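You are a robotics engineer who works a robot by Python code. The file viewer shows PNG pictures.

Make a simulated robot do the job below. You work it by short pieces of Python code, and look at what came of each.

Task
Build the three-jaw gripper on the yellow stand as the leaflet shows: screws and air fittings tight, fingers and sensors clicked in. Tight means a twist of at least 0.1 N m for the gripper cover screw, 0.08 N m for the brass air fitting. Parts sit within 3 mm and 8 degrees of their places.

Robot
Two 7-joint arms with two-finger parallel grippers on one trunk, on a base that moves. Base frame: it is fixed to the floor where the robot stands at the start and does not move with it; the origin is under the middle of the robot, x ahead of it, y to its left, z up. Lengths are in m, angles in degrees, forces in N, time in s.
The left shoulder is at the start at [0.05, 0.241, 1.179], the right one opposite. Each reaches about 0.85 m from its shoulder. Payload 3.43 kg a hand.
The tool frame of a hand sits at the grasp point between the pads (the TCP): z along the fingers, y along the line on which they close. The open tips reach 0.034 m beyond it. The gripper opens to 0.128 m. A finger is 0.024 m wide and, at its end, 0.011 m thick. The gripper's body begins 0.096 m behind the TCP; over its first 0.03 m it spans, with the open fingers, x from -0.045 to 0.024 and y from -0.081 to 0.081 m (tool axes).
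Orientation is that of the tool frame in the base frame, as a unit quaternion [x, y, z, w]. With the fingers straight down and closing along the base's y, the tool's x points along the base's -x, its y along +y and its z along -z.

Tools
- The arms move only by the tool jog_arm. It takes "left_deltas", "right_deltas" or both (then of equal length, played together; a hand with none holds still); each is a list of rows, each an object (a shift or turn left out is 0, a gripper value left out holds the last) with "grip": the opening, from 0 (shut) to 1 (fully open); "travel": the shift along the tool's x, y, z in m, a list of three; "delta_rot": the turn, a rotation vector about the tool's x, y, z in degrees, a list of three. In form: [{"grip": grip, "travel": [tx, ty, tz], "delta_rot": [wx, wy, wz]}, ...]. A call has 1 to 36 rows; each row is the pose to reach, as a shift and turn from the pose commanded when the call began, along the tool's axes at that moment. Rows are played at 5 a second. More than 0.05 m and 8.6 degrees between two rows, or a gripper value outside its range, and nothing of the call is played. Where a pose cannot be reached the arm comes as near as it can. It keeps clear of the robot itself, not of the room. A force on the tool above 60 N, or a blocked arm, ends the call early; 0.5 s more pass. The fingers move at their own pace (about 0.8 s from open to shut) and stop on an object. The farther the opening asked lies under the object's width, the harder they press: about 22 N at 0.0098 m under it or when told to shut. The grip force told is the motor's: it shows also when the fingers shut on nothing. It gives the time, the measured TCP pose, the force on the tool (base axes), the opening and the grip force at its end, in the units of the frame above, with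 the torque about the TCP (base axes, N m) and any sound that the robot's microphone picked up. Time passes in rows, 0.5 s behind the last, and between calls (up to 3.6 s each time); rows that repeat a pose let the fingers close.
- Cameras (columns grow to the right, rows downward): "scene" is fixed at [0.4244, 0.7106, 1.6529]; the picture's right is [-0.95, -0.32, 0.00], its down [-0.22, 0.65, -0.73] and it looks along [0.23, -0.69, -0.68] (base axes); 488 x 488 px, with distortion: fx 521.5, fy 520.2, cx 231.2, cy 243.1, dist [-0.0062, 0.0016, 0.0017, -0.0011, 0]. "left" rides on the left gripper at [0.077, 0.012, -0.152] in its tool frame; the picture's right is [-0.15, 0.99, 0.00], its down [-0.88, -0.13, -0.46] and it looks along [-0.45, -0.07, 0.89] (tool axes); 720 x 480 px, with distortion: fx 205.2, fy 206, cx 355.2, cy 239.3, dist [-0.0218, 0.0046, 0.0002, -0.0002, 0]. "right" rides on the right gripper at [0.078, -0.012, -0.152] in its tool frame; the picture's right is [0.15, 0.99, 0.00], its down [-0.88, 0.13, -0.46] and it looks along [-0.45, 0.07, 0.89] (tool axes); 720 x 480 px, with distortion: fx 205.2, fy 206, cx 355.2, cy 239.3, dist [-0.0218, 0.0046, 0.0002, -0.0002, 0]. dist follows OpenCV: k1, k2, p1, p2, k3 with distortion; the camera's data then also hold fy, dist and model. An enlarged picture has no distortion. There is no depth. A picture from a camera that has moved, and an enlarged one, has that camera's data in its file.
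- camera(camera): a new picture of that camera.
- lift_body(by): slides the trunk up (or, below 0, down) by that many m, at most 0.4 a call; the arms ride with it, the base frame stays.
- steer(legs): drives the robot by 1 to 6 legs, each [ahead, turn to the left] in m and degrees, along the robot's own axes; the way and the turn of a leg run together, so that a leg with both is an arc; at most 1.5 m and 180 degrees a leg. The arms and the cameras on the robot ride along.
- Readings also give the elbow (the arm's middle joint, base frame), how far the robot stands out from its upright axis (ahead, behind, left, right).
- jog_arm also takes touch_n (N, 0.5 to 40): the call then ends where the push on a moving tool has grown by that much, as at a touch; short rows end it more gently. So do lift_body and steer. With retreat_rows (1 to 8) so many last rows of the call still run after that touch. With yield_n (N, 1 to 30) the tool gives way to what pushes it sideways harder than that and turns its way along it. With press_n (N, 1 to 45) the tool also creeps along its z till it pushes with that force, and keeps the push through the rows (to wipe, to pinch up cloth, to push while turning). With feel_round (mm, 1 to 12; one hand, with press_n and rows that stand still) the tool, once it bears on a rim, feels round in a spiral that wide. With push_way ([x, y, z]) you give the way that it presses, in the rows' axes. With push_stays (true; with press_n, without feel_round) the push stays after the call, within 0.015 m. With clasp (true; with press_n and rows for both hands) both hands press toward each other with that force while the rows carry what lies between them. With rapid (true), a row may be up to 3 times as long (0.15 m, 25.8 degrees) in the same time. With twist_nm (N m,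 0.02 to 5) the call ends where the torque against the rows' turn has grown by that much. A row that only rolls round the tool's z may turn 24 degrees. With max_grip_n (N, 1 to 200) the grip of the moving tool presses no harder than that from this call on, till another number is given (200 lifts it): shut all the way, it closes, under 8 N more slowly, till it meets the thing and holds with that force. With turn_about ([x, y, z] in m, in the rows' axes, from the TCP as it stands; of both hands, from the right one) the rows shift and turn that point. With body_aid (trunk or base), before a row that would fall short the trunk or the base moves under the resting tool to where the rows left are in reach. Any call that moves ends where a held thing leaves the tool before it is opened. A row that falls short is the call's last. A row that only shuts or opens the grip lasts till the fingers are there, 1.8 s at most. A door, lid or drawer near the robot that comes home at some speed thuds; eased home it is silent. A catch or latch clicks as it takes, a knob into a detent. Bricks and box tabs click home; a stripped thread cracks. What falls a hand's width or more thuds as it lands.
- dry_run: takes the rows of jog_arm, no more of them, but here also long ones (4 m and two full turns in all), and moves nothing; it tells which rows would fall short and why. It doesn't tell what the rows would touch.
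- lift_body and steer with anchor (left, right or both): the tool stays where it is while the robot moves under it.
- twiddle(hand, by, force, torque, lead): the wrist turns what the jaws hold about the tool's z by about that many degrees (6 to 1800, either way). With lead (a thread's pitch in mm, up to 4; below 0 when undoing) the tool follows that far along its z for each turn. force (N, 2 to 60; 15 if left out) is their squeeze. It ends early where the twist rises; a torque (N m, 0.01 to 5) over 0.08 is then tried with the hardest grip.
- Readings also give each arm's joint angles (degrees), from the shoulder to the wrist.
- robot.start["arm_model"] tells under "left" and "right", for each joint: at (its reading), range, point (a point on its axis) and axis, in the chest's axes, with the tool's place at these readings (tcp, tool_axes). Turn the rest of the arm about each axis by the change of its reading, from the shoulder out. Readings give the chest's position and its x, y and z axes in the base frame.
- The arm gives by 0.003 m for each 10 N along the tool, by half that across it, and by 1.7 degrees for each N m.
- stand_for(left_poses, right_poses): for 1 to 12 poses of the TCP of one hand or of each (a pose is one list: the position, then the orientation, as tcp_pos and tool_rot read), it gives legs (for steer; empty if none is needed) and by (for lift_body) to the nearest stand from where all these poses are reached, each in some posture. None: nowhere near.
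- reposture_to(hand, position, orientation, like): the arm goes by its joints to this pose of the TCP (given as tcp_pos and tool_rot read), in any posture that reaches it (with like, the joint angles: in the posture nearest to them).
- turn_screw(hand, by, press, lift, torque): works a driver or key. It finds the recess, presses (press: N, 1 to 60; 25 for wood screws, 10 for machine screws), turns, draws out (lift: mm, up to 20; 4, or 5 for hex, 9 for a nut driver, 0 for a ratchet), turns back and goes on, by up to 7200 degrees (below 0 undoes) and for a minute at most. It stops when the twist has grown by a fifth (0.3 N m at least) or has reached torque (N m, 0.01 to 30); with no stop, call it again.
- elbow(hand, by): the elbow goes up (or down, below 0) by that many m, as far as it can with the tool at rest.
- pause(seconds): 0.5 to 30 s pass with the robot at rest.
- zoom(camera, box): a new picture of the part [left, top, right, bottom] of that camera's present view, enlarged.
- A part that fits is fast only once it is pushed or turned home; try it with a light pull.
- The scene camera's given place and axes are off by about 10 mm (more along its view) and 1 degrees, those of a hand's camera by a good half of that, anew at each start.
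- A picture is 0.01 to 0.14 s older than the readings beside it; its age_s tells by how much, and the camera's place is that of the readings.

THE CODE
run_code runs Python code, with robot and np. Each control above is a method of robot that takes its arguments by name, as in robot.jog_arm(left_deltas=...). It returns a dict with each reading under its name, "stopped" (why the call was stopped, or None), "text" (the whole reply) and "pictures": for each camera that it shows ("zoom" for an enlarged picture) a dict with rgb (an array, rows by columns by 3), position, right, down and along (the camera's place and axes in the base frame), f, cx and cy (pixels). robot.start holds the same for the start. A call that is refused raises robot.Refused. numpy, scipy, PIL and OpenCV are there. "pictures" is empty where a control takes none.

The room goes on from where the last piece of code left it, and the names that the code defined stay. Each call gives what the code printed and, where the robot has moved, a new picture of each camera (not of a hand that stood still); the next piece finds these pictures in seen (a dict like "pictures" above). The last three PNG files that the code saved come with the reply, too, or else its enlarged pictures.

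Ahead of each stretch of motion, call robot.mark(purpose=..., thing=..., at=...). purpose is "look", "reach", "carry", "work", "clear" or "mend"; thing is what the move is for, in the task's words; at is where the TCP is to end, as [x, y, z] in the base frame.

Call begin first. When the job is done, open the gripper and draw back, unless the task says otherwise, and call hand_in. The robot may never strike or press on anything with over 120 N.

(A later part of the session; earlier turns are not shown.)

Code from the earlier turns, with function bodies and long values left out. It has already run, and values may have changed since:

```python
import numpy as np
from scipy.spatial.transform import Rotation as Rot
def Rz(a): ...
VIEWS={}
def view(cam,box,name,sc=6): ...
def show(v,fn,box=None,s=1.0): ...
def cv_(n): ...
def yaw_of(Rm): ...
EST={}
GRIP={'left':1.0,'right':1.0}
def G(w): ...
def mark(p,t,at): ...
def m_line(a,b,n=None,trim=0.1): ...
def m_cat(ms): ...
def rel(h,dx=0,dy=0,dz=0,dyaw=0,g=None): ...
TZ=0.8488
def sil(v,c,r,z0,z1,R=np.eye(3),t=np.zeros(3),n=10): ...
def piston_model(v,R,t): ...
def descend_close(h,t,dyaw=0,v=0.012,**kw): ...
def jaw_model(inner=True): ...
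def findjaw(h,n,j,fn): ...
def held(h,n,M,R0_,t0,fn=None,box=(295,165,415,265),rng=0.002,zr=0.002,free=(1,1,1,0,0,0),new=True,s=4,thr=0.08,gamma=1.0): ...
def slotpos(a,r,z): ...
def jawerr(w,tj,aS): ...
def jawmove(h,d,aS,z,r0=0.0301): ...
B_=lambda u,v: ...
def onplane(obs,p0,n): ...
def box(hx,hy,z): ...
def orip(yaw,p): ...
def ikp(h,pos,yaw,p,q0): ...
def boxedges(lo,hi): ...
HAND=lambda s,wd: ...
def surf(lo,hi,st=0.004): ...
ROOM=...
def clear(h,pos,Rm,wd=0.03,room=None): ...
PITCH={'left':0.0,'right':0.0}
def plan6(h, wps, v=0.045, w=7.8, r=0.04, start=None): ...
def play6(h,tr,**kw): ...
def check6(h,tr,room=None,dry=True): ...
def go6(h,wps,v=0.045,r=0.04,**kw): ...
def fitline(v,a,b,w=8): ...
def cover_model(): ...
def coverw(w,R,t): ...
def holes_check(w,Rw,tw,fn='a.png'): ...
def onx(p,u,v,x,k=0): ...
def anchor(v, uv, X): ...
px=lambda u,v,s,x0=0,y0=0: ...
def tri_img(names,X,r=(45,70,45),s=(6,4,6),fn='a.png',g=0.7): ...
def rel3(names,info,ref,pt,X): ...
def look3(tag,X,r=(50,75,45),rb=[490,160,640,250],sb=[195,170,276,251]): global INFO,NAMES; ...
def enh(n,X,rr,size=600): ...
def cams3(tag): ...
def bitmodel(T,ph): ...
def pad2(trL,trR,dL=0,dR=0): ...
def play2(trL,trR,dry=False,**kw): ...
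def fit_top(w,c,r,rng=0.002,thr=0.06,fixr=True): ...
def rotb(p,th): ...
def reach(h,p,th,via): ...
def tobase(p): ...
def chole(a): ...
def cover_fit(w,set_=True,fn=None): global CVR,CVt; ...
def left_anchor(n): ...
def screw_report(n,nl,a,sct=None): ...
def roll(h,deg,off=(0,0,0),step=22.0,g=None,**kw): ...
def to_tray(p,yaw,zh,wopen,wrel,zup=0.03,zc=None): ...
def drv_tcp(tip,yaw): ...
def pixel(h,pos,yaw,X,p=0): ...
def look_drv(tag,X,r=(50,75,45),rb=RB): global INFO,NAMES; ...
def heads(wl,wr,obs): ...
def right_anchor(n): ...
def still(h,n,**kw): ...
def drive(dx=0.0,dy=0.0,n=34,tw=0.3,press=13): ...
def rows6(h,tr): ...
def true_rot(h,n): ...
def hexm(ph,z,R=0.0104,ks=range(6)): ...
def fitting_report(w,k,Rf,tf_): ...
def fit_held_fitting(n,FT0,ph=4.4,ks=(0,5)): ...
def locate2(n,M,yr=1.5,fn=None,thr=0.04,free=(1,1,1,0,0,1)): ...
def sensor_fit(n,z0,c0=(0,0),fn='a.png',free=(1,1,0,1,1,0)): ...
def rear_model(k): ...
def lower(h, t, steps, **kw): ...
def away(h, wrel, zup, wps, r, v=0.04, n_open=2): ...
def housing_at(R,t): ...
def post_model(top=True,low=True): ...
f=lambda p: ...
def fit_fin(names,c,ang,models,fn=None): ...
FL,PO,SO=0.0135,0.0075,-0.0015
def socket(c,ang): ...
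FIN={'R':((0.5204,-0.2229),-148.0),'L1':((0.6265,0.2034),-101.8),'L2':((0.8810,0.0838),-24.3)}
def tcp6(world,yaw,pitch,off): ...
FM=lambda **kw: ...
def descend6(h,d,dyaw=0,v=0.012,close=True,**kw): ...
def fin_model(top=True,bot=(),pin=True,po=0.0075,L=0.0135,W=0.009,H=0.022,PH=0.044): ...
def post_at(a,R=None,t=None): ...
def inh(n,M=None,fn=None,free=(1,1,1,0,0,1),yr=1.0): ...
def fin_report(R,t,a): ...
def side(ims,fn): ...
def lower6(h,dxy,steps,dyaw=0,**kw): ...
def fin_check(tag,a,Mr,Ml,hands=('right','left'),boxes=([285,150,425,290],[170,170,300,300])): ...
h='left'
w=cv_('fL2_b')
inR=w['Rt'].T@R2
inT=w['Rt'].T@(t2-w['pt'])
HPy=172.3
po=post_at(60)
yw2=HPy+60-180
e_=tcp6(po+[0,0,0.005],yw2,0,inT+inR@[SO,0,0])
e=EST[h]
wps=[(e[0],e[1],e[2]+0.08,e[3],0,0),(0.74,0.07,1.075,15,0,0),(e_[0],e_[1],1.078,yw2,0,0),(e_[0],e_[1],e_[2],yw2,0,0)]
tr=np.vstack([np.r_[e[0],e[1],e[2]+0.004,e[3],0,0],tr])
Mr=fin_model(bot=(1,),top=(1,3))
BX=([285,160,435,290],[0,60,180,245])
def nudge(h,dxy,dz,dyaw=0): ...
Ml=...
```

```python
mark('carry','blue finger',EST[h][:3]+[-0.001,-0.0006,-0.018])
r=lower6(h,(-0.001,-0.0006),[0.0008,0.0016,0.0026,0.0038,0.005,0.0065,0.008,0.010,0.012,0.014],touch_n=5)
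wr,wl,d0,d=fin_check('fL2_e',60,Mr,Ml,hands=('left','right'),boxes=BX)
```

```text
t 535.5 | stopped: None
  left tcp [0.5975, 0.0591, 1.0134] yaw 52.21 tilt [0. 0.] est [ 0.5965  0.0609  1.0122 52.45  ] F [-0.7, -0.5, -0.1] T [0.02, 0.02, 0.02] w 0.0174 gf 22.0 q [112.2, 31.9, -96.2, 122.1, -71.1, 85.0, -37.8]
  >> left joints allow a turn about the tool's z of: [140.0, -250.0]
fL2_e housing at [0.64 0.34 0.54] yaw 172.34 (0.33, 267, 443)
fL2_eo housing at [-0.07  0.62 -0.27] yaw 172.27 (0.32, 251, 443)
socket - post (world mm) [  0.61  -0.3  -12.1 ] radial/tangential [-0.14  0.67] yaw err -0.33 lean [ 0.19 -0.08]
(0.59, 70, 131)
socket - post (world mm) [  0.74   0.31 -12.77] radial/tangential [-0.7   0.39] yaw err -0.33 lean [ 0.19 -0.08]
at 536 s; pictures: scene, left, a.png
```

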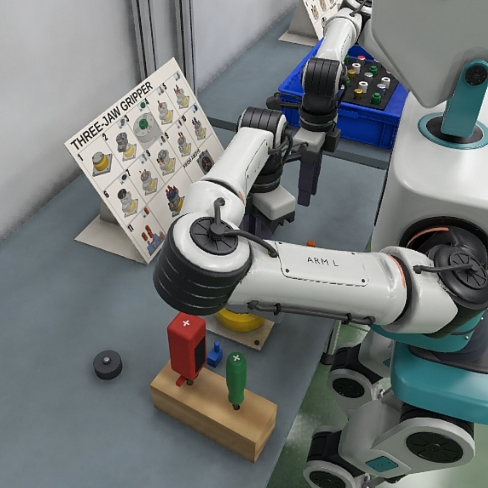

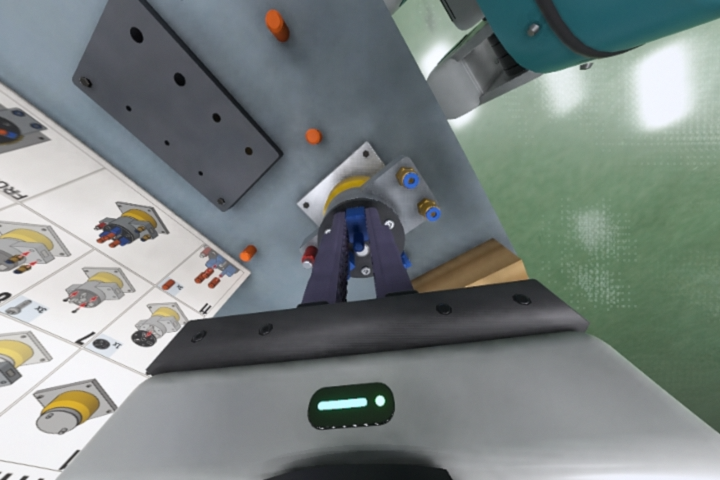

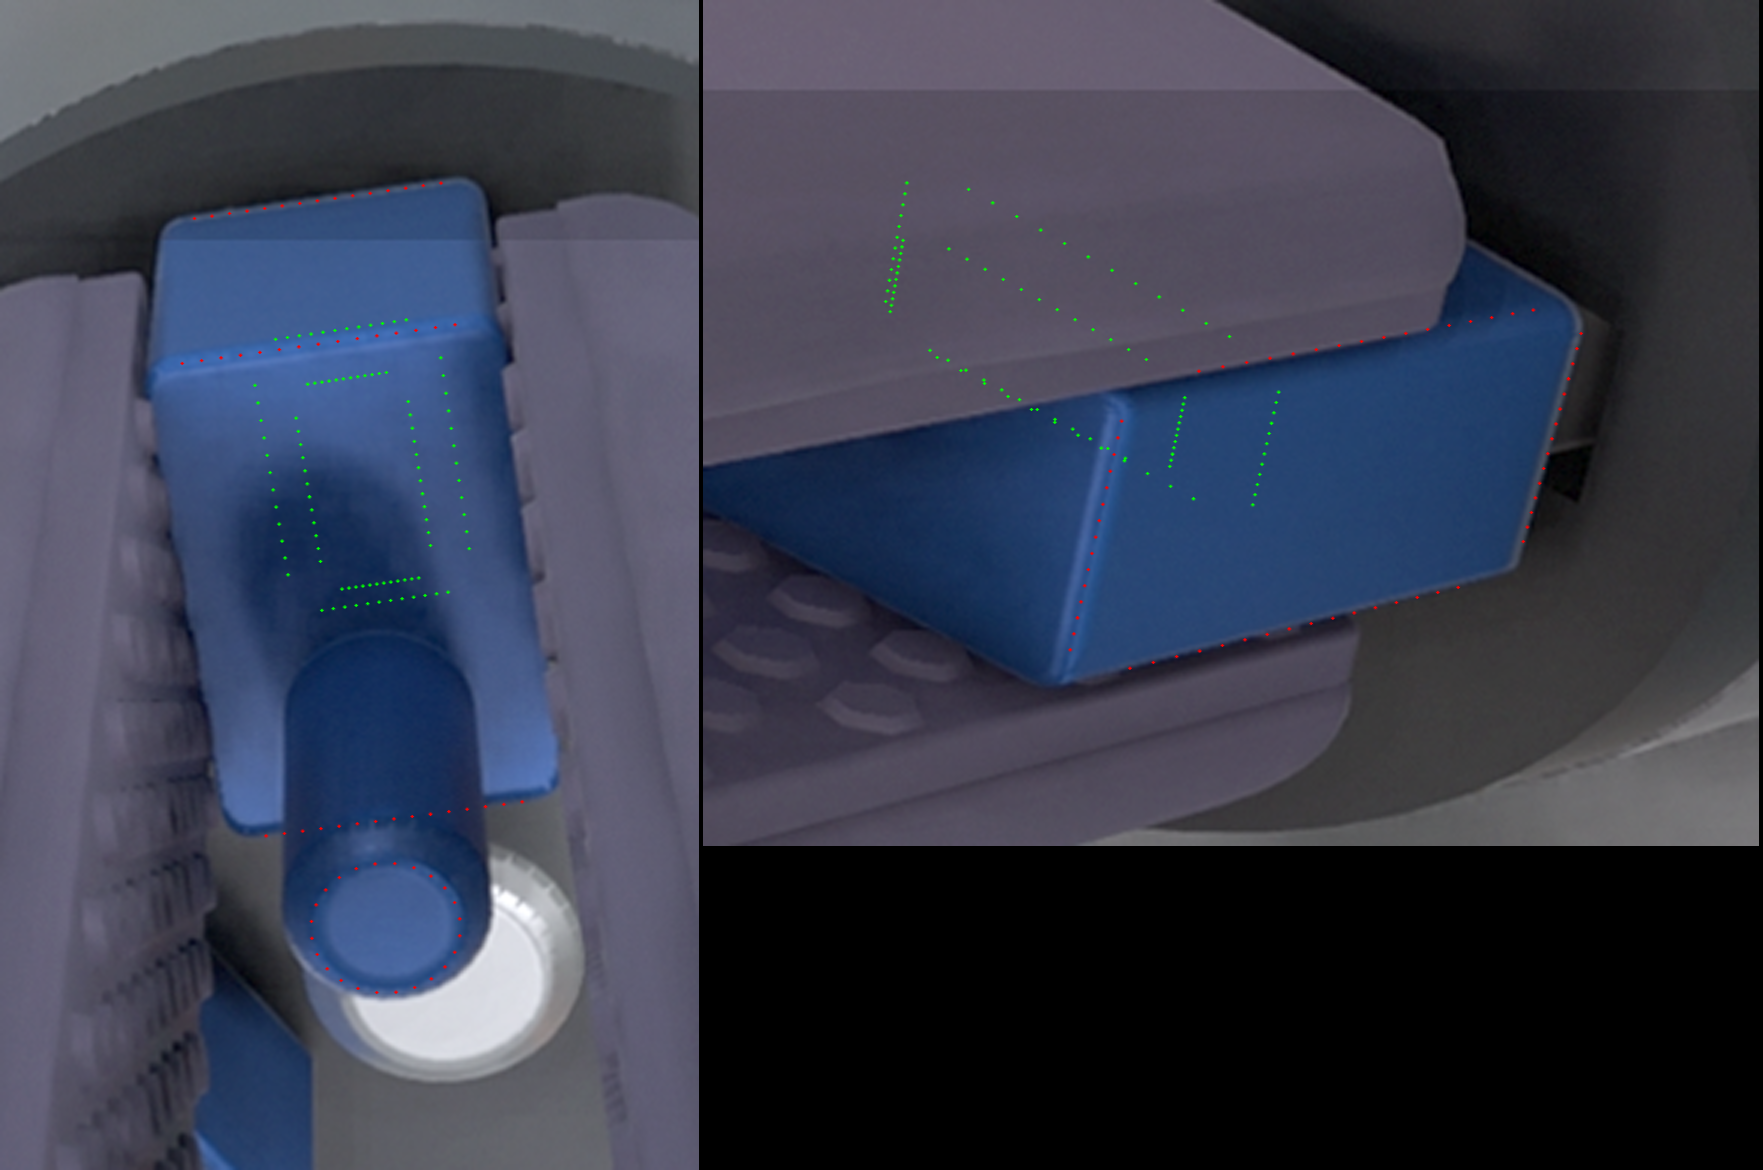

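```python
def press_home(h,thing,dxy=(0,0),depth=0.014,touch=15):
    mark('work',thing,EST[h][:3]+[dxy[0],dxy[1],-0.003])
    r=lower6(h,dxy,list(np.arange(0.001,depth+1e-6,0.0012)),touch_n=touch)
    if r['stopped'] and 'snap' in r['text']:
        mark('work',thing,EST[h][:3]+[0,0,0.001])
        r=lower6(h,(0,0),[-0.0006,-0.0012,-0.0018,-0.0024,-0.003,-0.0036,-0.0042],touch_n=4.5)
    return r
r=press_home(h,'blue finger',(-0.0004,0))
wr,wl,d0,d=fin_check('fL2_f',60,Mr,Ml,hands=('left','right'),boxes=BX)
```

```text
t 537.9 | stopped: stopped in row 9 (left hand): the force on the tool changed by as much as was asked; the commanded pose now lies on the row's line, as far along as the tool got
  left tcp [0.5963, 0.0603, 1.0094] yaw 52.21 tilt [0.1  0.05] est [ 0.5961  0.0609  1.0094 52.45  ] F [-0.2, -0.5, -0.3] T [-0.01, 0.0, 0.04] w 0.0174 gf 21.6 q [111.7, 32.0, -96.3, 122.3, -71.7, 84.8, -37.6]
  >> left joints allow a turn about the tool's z of: [140.0, -250.0]
  >> heard: snap
  >> stopped in row 9 (left hand): the force on the tool changed by as much as was asked; the commanded pose now lies on the row's line, as far along as the tool got
t 539.5 | stopped: stopped in row 5 (left hand): the force on the tool changed by as much as was asked; the commanded pose now lies on the row's line, as far along as the tool got
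  left tcp [0.5961, 0.0607, 1.0096] yaw 52.21 tilt [0. 0.] est [ 0.5961  0.0609  1.0096 52.45  ] F [-0.5, 0.3, -0.1] T [0.0, -0.03, 0.0] w 0.0174 gf 22.3 q [111.6, 32.0, -96.3, 122.4, -71.7, 84.9, -37.6]
  >> left joints allow a turn about the tool's z of: [140.0, -250.0]
  >> stopped in row 5 (left hand): the force on the tool changed by as much as was asked; the commanded pose now lies on the row's line, as far along as the tool got
fL2_f housing at [0.1  0.76 0.34] yaw 172.38 (0.33, 273, 443)
fL2_fo housing at [-0.09  0.65 -0.31] yaw 172.29 (0.3, 240, 443)
socket - post (world mm) [  0.38   0.21 -15.8 ] radial/tangential [-0.4   0.17] yaw err -0.28 lean [ 0.17 -0.16]
(0.59, 99, 131)
socket - post (world mm) [  0.73  -0.73 -14.88] radial/tangential [0.13 1.02] yaw err -0.28 lean [ 0.17 -0.16]
at 539 s; pictures: scene, left, a.png
```

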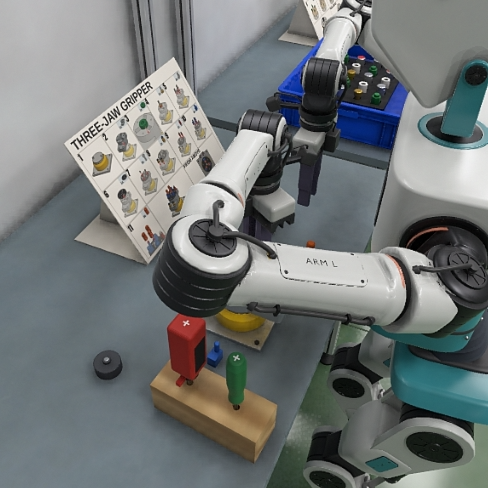

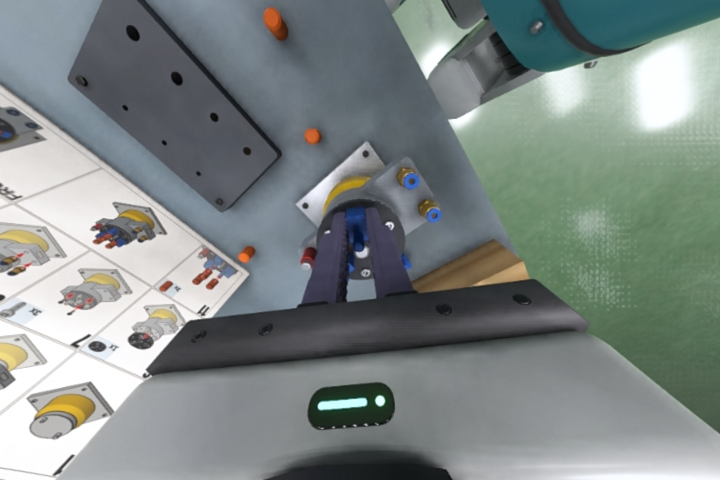

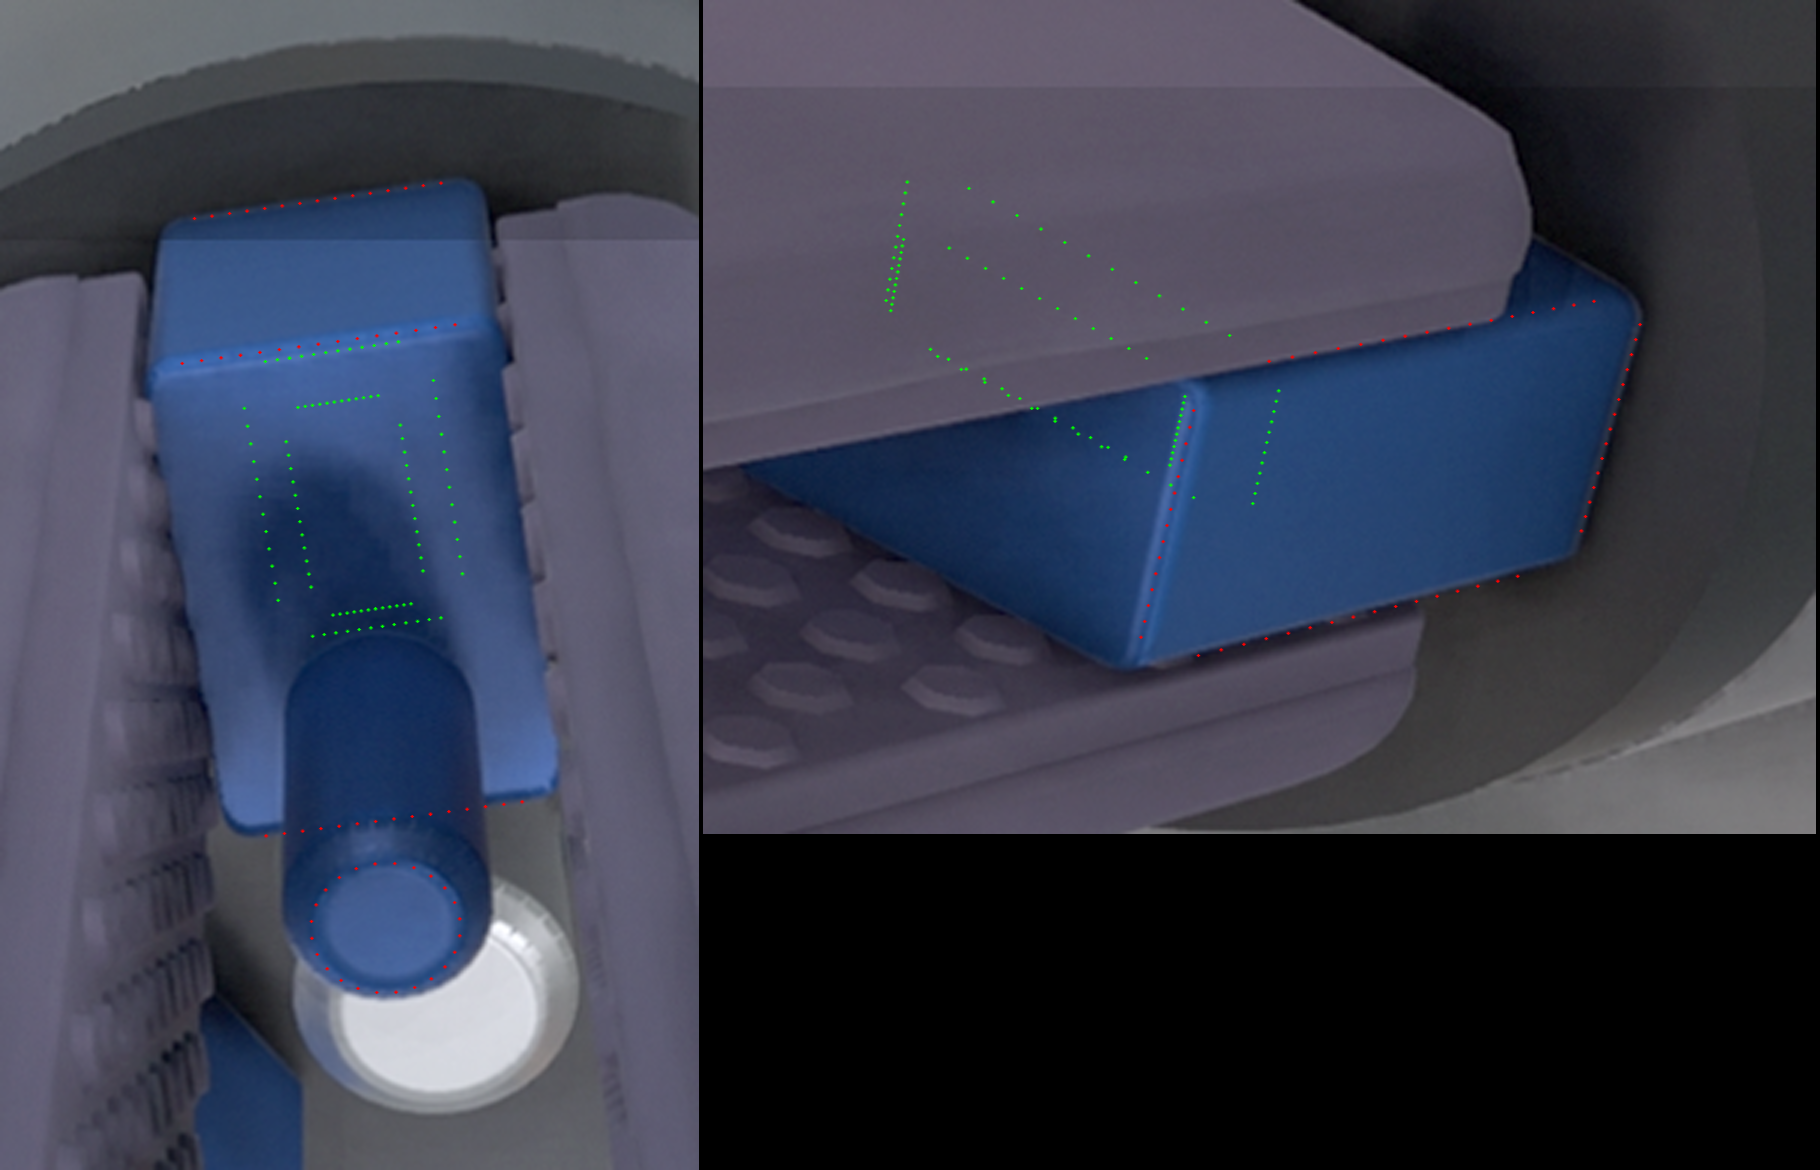

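```python
p=socket(*FIN['L1']); ywL=78.2
EST[h][3]=52.25
tr=away(h,0.025,0.065,[(p[0]-0.003,p[1]-0.006,1.07,ywL,0.032),(p[0],p[1],0.98,ywL,0.034),(p[0],p[1],0.915,ywL,0.034)],r=[0.015,0.04,0.02])
ROOM2=dict(ROOM); ROOM2['hous']=((0.6151,0.0843),-7.7,(0.05,0.05),(0.85,0.9665)); ROOM2['pinA']=((0.6364,0.0814),0,(0.005,0.005),(0.96,1.011))
check6(h,np.vstack([tr[4:],np.r_[p,0.889,ywL,G(0.034),0]]),room=ROOM2); print(tr[:,:4].round(3).tolist())
```

```text
12 rows, clearance {'red': 25, 'bar': 35, 'green': 53, 'block': 43, 'hous': 46, 'pinA': 29}
every row is in reach
[[0.596, 0.061, 1.01, 52.25], [0.596, 0.061, 1.01, 52.25], [0.596, 0.061, 1.024, 52.25], [0.596, 0.061, 1.051, 52.25], [0.601, 0.083, 1.074, 56.424], [0.608, 0.122, 1.073, 63.775], [0.616, 0.161, 1.071, 71.124], [0.623, 0.195, 1.054, 77.219], [0.626, 0.203, 1.015, 78.2], [0.627, 0.205, 0.976, 78.2], [0.627, 0.205, 0.948, 78.2], [0.627, 0.205, 0.93, 78.2], [0.627, 0.205, 0.92, 78.2], [0.627, 0.205, 0.916, 78.2], [0.627, 0.205, 0.915, 78.2]]
at 539 s; pictures: scene
```

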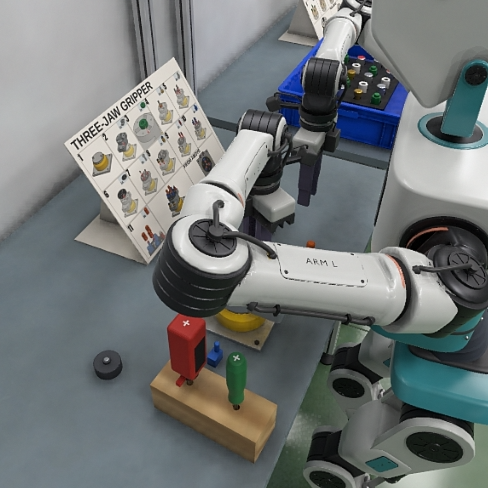

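```python
tr=away(h,0.025,0.07,[(p[0]-0.003,p[1]-0.006,1.07,ywL,0.032),(p[0],p[1],0.98,ywL,0.034),(p[0],p[1],0.915,ywL,0.034)],r=[0.012,0.04,0.02],v=0.037)
print(tr[:6,:4].round(3).tolist())
mark('clear','blue finger',rel(h,dz=0.065))
r=play6(h,tr[:2])
mark('reach','blue finger',(p[0],p[1],0.915))
r=play6(h,tr[2:])
v=view('left',[295,170,415,265],'fL1_a'); show(v,'a.png',s=2)
R,t=fit_fin(['fL1_a'],FIN['L1'][0],FIN['L1'][1],[fin_model(bot=(3,))],fn='b.png')
v=cv_('fL1_a'); print(v['pt'],yaw_of(v['Rt']))
```

```text
[[0.596, 0.061, 1.01, 52.25], [0.596, 0.061, 1.01, 52.25], [0.596, 0.061, 1.022, 52.25], [0.596, 0.061, 1.048, 52.25], [0.598, 0.07, 1.079, 54.012], [0.605, 0.106, 1.076, 60.715]]
t 540.5 | stopped: None
  left tcp [0.5961, 0.0606, 1.0097] yaw 52.72 tilt [0. 0.] est [ 0.5961  0.0609  1.0096 52.25  ] F [-0.1, 0.2, 0.0] T [0.02, 0.0, -0.01] w 0.0251 gf 0.1 q [111.7, 32.0, -96.3, 122.4, -71.7, 84.9, -37.1]
  >> left joints allow a turn about the tool's z of: [140.0, -250.0]
t 543.5 | stopped: None
  left tcp [0.627, 0.2067, 0.9146] yaw 78.23 tilt [0. 0.] est [ 0.6268  0.2049  0.915  78.2   ] F [-0.5, 0.9, -0.4] T [0.01, -0.01, 0.02] w 0.0335 gf 0.0 q [102.1, 59.8, -107.2, 127.1, -89.2, 80.9, -33.8]
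  >> left joints allow a turn about the tool's z of: [130.0, -200.0]
['fL1_a'] [0.6282 0.2036 0.8488] -101.99 (0.49, 88, 113)
[0.6268 0.2057 0.9148] 78.34265410231343
at 544 s; pictures: scene, left, a.png, b.png
```

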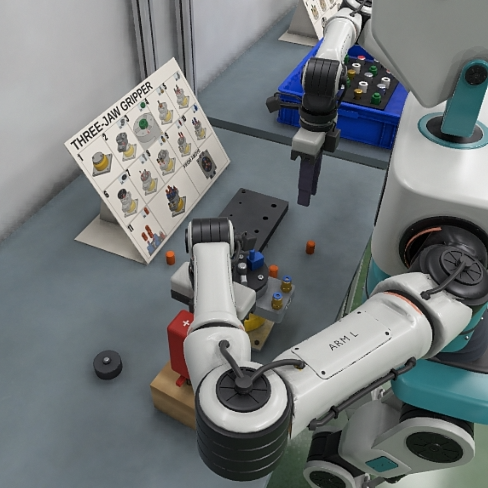

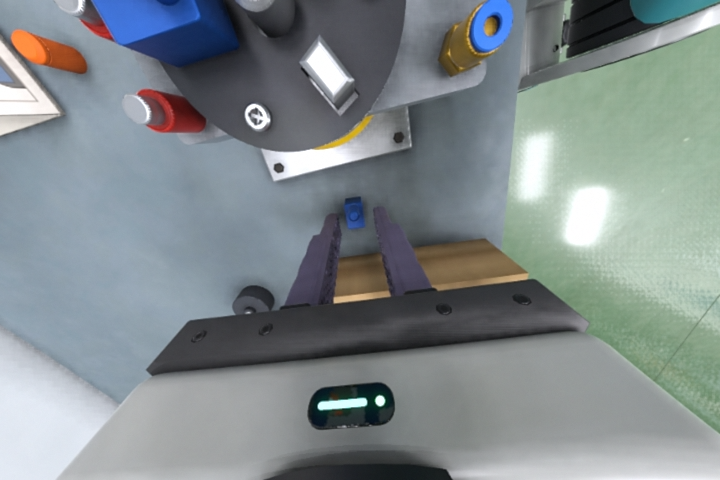

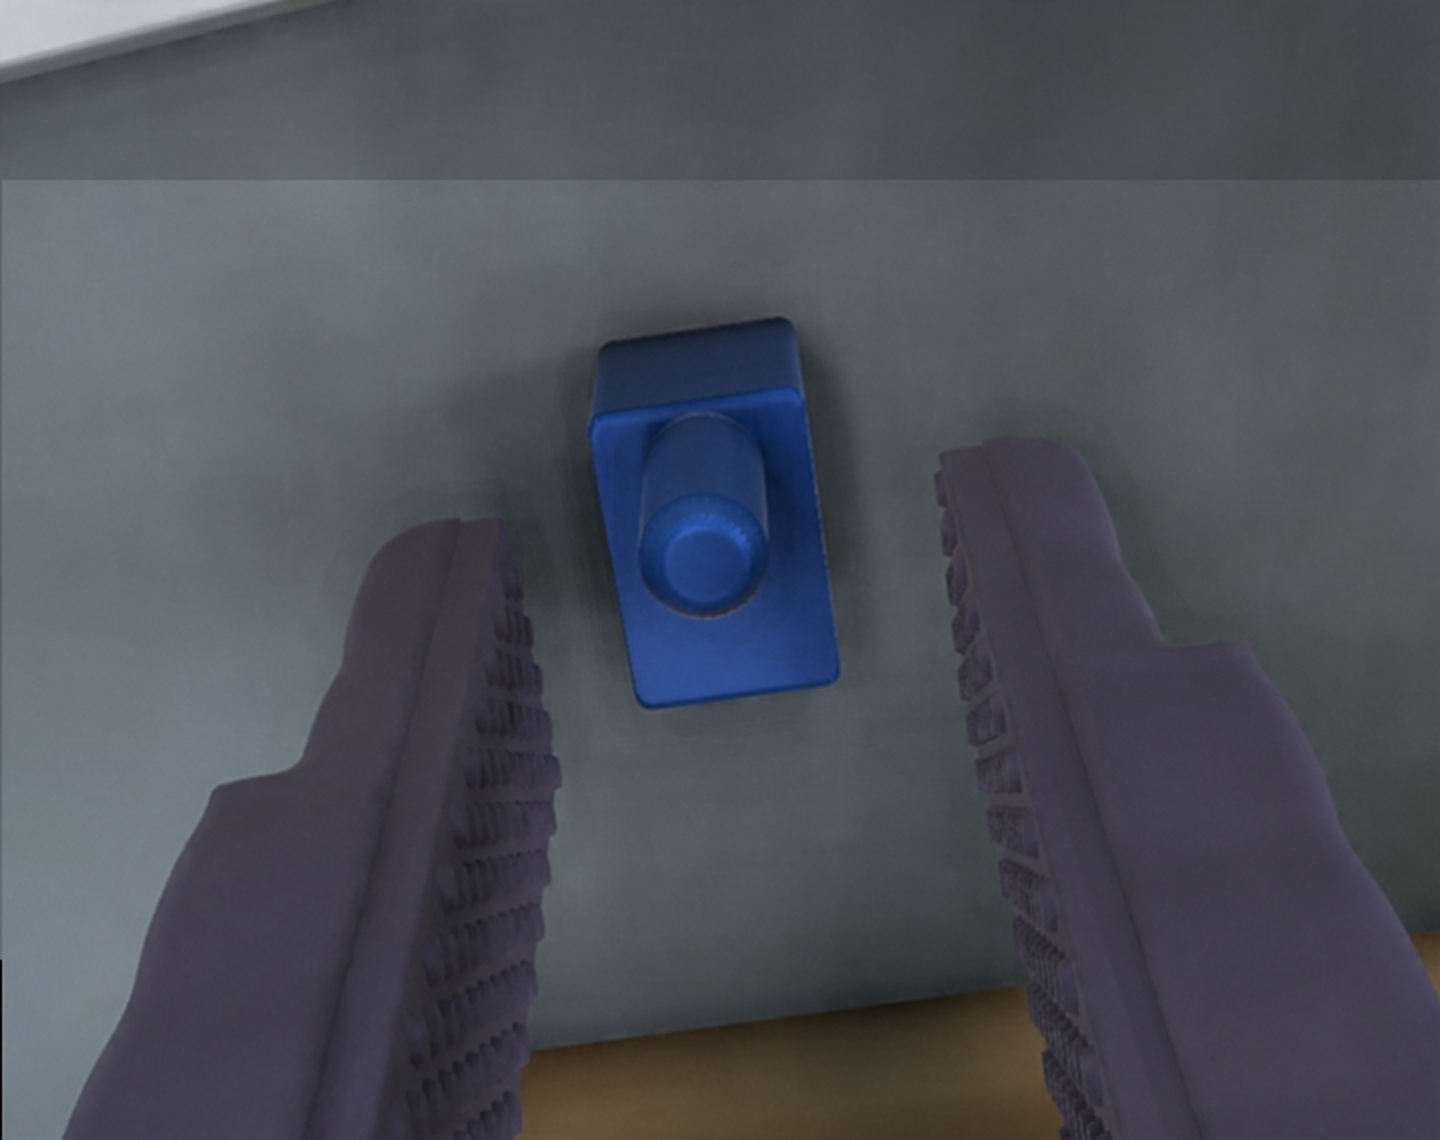

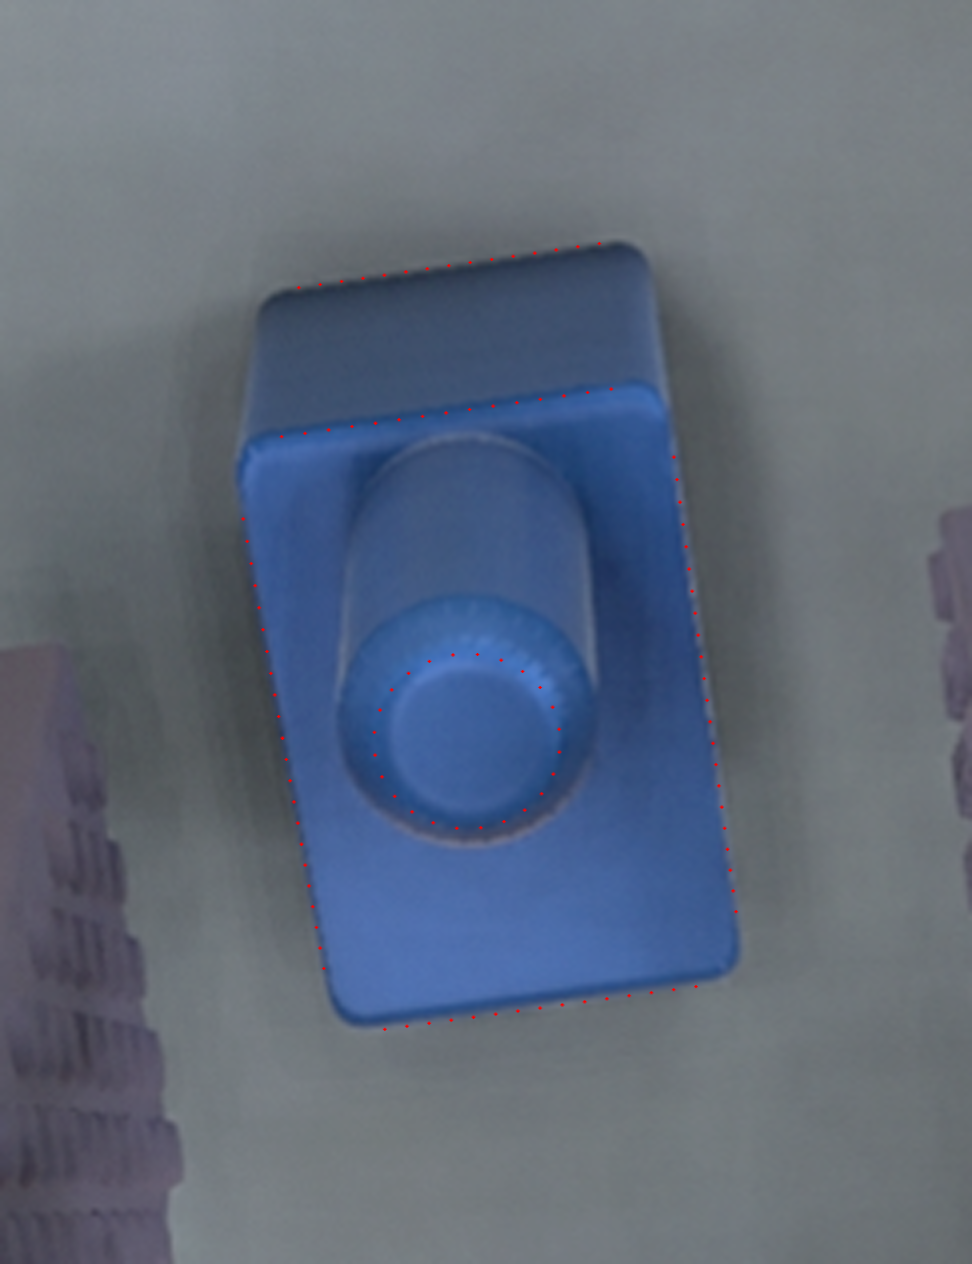

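```python
g_=np.r_[socket(t,-102),TZ+0.0065+0.0345]; d=g_-v['pt']; print(d)
d[:2]*=0.8
mark('reach','blue finger',EST[h][:3]+d)
r=descend6(h,d,dyaw=-0.2)
v=view('left',[295,170,415,265],'fL1_b')
w=cv_('fL1_b'); print(w['pt'],EST[h])
R2,t2=fit_fin(['fL1_b'],t[:2],-102,[fin_model(bot=(3,),top=(1,3))],fn='a.png')
inR=w['Rt'].T@R2; inT=w['Rt'].T@(t2-w['pt']); print('in hand',inT, 'socket',inT+inR@[SO,0,0], np.degrees(Rot.from_matrix(inR).as_rotvec()))
po=post_at(300); yw2=HPy+300-360
e_=tcp6(po+[0,0,0.005],yw2,0,inT+inR@[SO,0,0]); print(po,e_)
EST[h][:3]=(EST[h][:3]+w['pt'])/2
e=EST[h]
wps=[(e[0],e[1],e[2]+0.13,e[3],0,0),(0.617,0.165,1.06,96,0,0),(e_[0],e_[1],1.06,yw2,0,0),(e_[0],e_[1],e_[2],yw2,0,0)]
tr=plan6(h,wps,r=[0.03,0.03,0.02],v=0.036); tr=np.vstack([np.r_[e[0],e[1],e[2]+0.004,e[3],0,0],tr])
ROOM2['pinB']=((0.6023,0.0677),0,(0.005,0.005),(0.96,1.011))
check6(h,tr,room=ROOM2); print(tr[:,:4].round(3).tolist())
```

```text
[ 0.0017 -0.0007 -0.025 ]
t 545.2 | stopped: None
  left tcp [0.6273, 0.2046, 0.8909] yaw 78.23 tilt [0. 0.] est [ 0.6282  0.2043  0.89   78.    ] F [0.3, 0.3, 0.7] T [-0.01, 0.0, 0.02] w 0.0174 gf 22.2 q [98.7, 59.0, -108.7, 126.2, -93.0, 78.2, -33.4]
  >> left joints allow a turn about the tool's z of: [140.0, -200.0]
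[0.6275 0.2053 0.8903] [ 0.6282  0.2043  0.89   78.    ]
['fL1_b'] [0.6269 0.204  0.8488] -101.44 (0.28, 53, 69)
in hand [0.0013 0.0003 0.0415] socket [-0.0002  0.0003  0.0415] [-179.9505    0.4462   -0.1131]
[0.6041 0.1122 0.9825] [0.6044 0.1122 1.029 ]
14 rows, clearance {'red': 25, 'bar': 39, 'green': 53, 'block': 43, 'hous': 28, 'pinA': 22, 'pinB': 22}
every row is in reach
[[0.628, 0.205, 0.894, 78.0], [0.628, 0.205, 0.902, 78.0], [0.628, 0.205, 0.927, 78.0], [0.628, 0.205, 0.962, 78.0], [0.628, 0.205, 0.996, 78.115], [0.625, 0.194, 1.029, 82.876], [0.62, 0.177, 1.047, 90.429], [0.615, 0.157, 1.057, 97.982], [0.61, 0.134, 1.06, 105.535], [0.606, 0.117, 1.056, 110.822], [0.604, 0.112, 1.042, 112.3], [0.604, 0.112, 1.034, 112.3], [0.604, 0.112, 1.03, 112.3], [0.604, 0.112, 1.029, 112.3]]
at 545 s; pictures: scene, left, a.png
```

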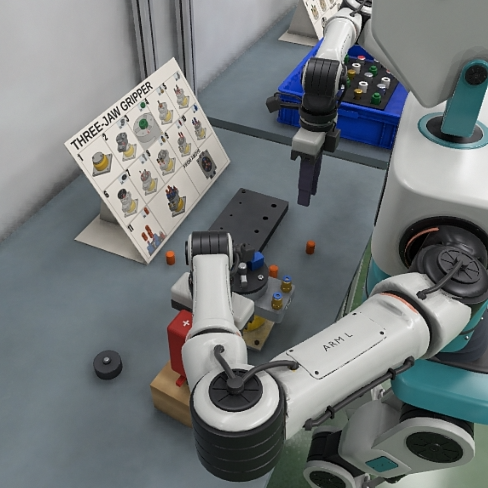

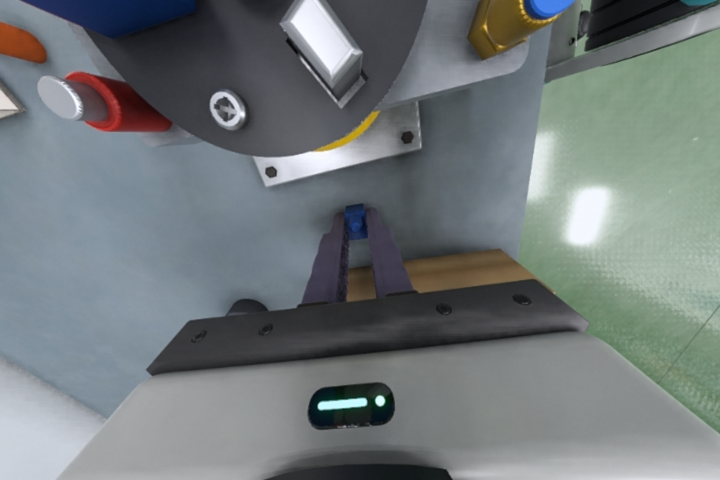

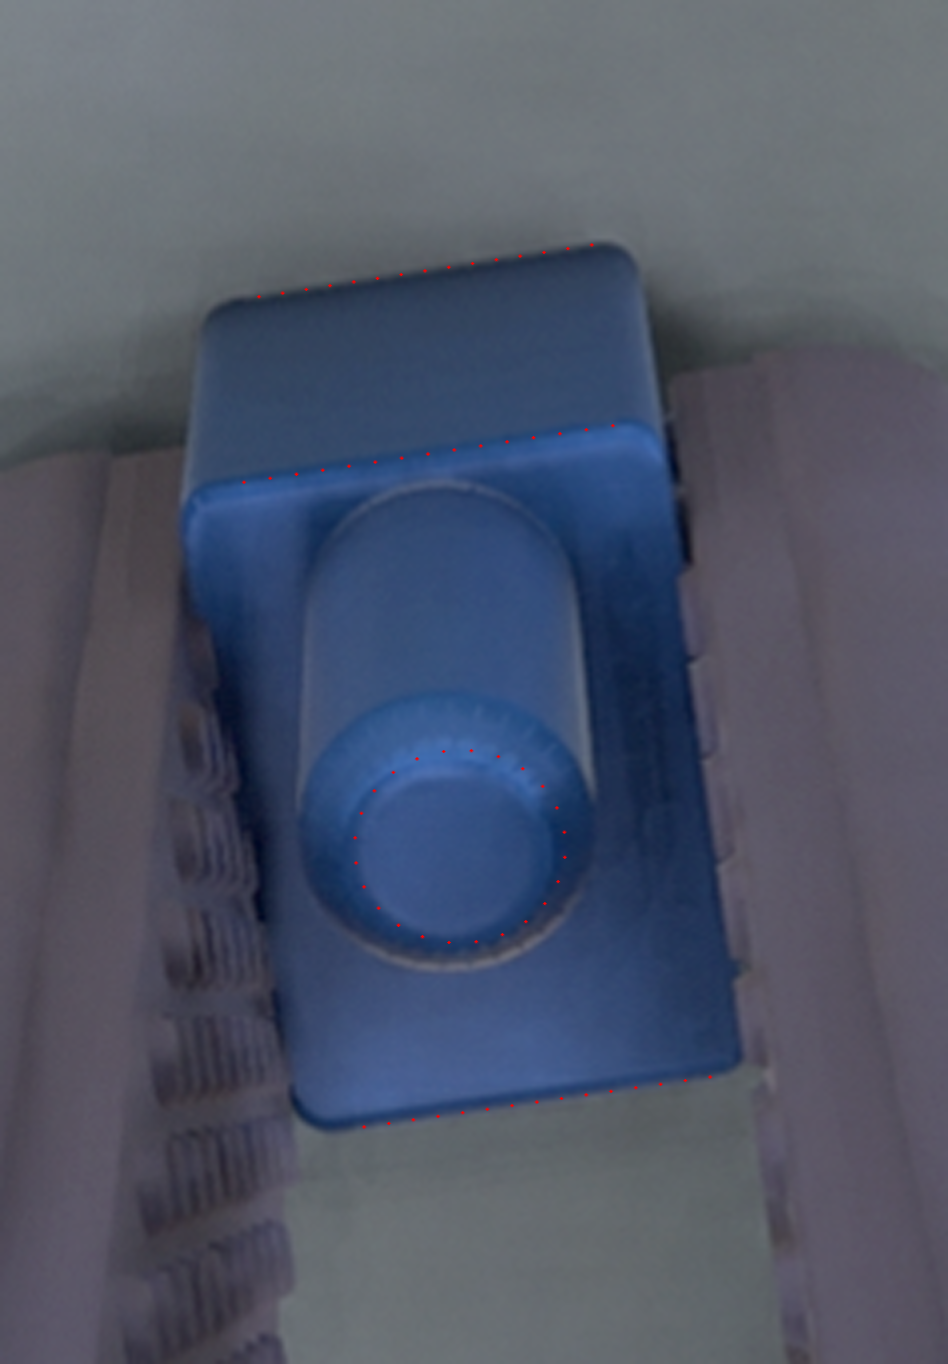

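```python
inT[1]=0.0
mark('carry','blue finger',e_)
r=play6(h,tr)
Mr=fin_model(bot=(3,),top=(1,3)); Ml=m_cat([fin_model(bot=(3,),top=(3,),pin=False),m_line((0.0135,0.009,0.001),(0.0135,0.009,0.021)),m_line((0.0135,-0.009,0.001),(0.0135,-0.009,0.021))])
BX=([270,140,440,290],[0,60,180,245])
wr,wl,d0,d=fin_check('fL1_c',300,Mr,Ml,hands=('left','right'),boxes=BX)
show(VIEWS['fL1_c'],'b.png',s=1.6); show(VIEWS['fL1_co'],'c.png',s=1.2)
```

```text
t 548.5 | stopped: None
  left tcp [0.6057, 0.1112, 1.0293] yaw 112.59 tilt [ 0.13 -0.22] est [  0.6044   0.1122   1.029  112.3   ] F [0.2, -0.2, 0.2] T [-0.03, 0.01, 0.01] w 0.0174 gf 21.9 q [118.5, 41.7, -100.6, 124.4, -67.8, 85.4, 14.0]
  >> left joints allow a turn about the tool's z of: [190.0, -180.0]
fL1_c housing at [0.29 0.55 0.77] yaw 172.33 (0.41, 241, 443)
fL1_co housing at [-0.36  0.53 -0.57] yaw 172.27 (0.27, 267, 443)
socket - post (world mm) [ 1.34 -1.68  4.8 ] radial/tangential [-2.06 -0.6 ] yaw err 0.54 lean [-0.15  0.02]
(0.47, 78, 131)
socket - post (world mm) [ 1.22 -2.42  6.11] radial/tangential [-2.7  -0.21] yaw err 0.54 lean [-0.15  0.02]
at 548 s; pictures: scene, left, a.png, b.png, c.png
```

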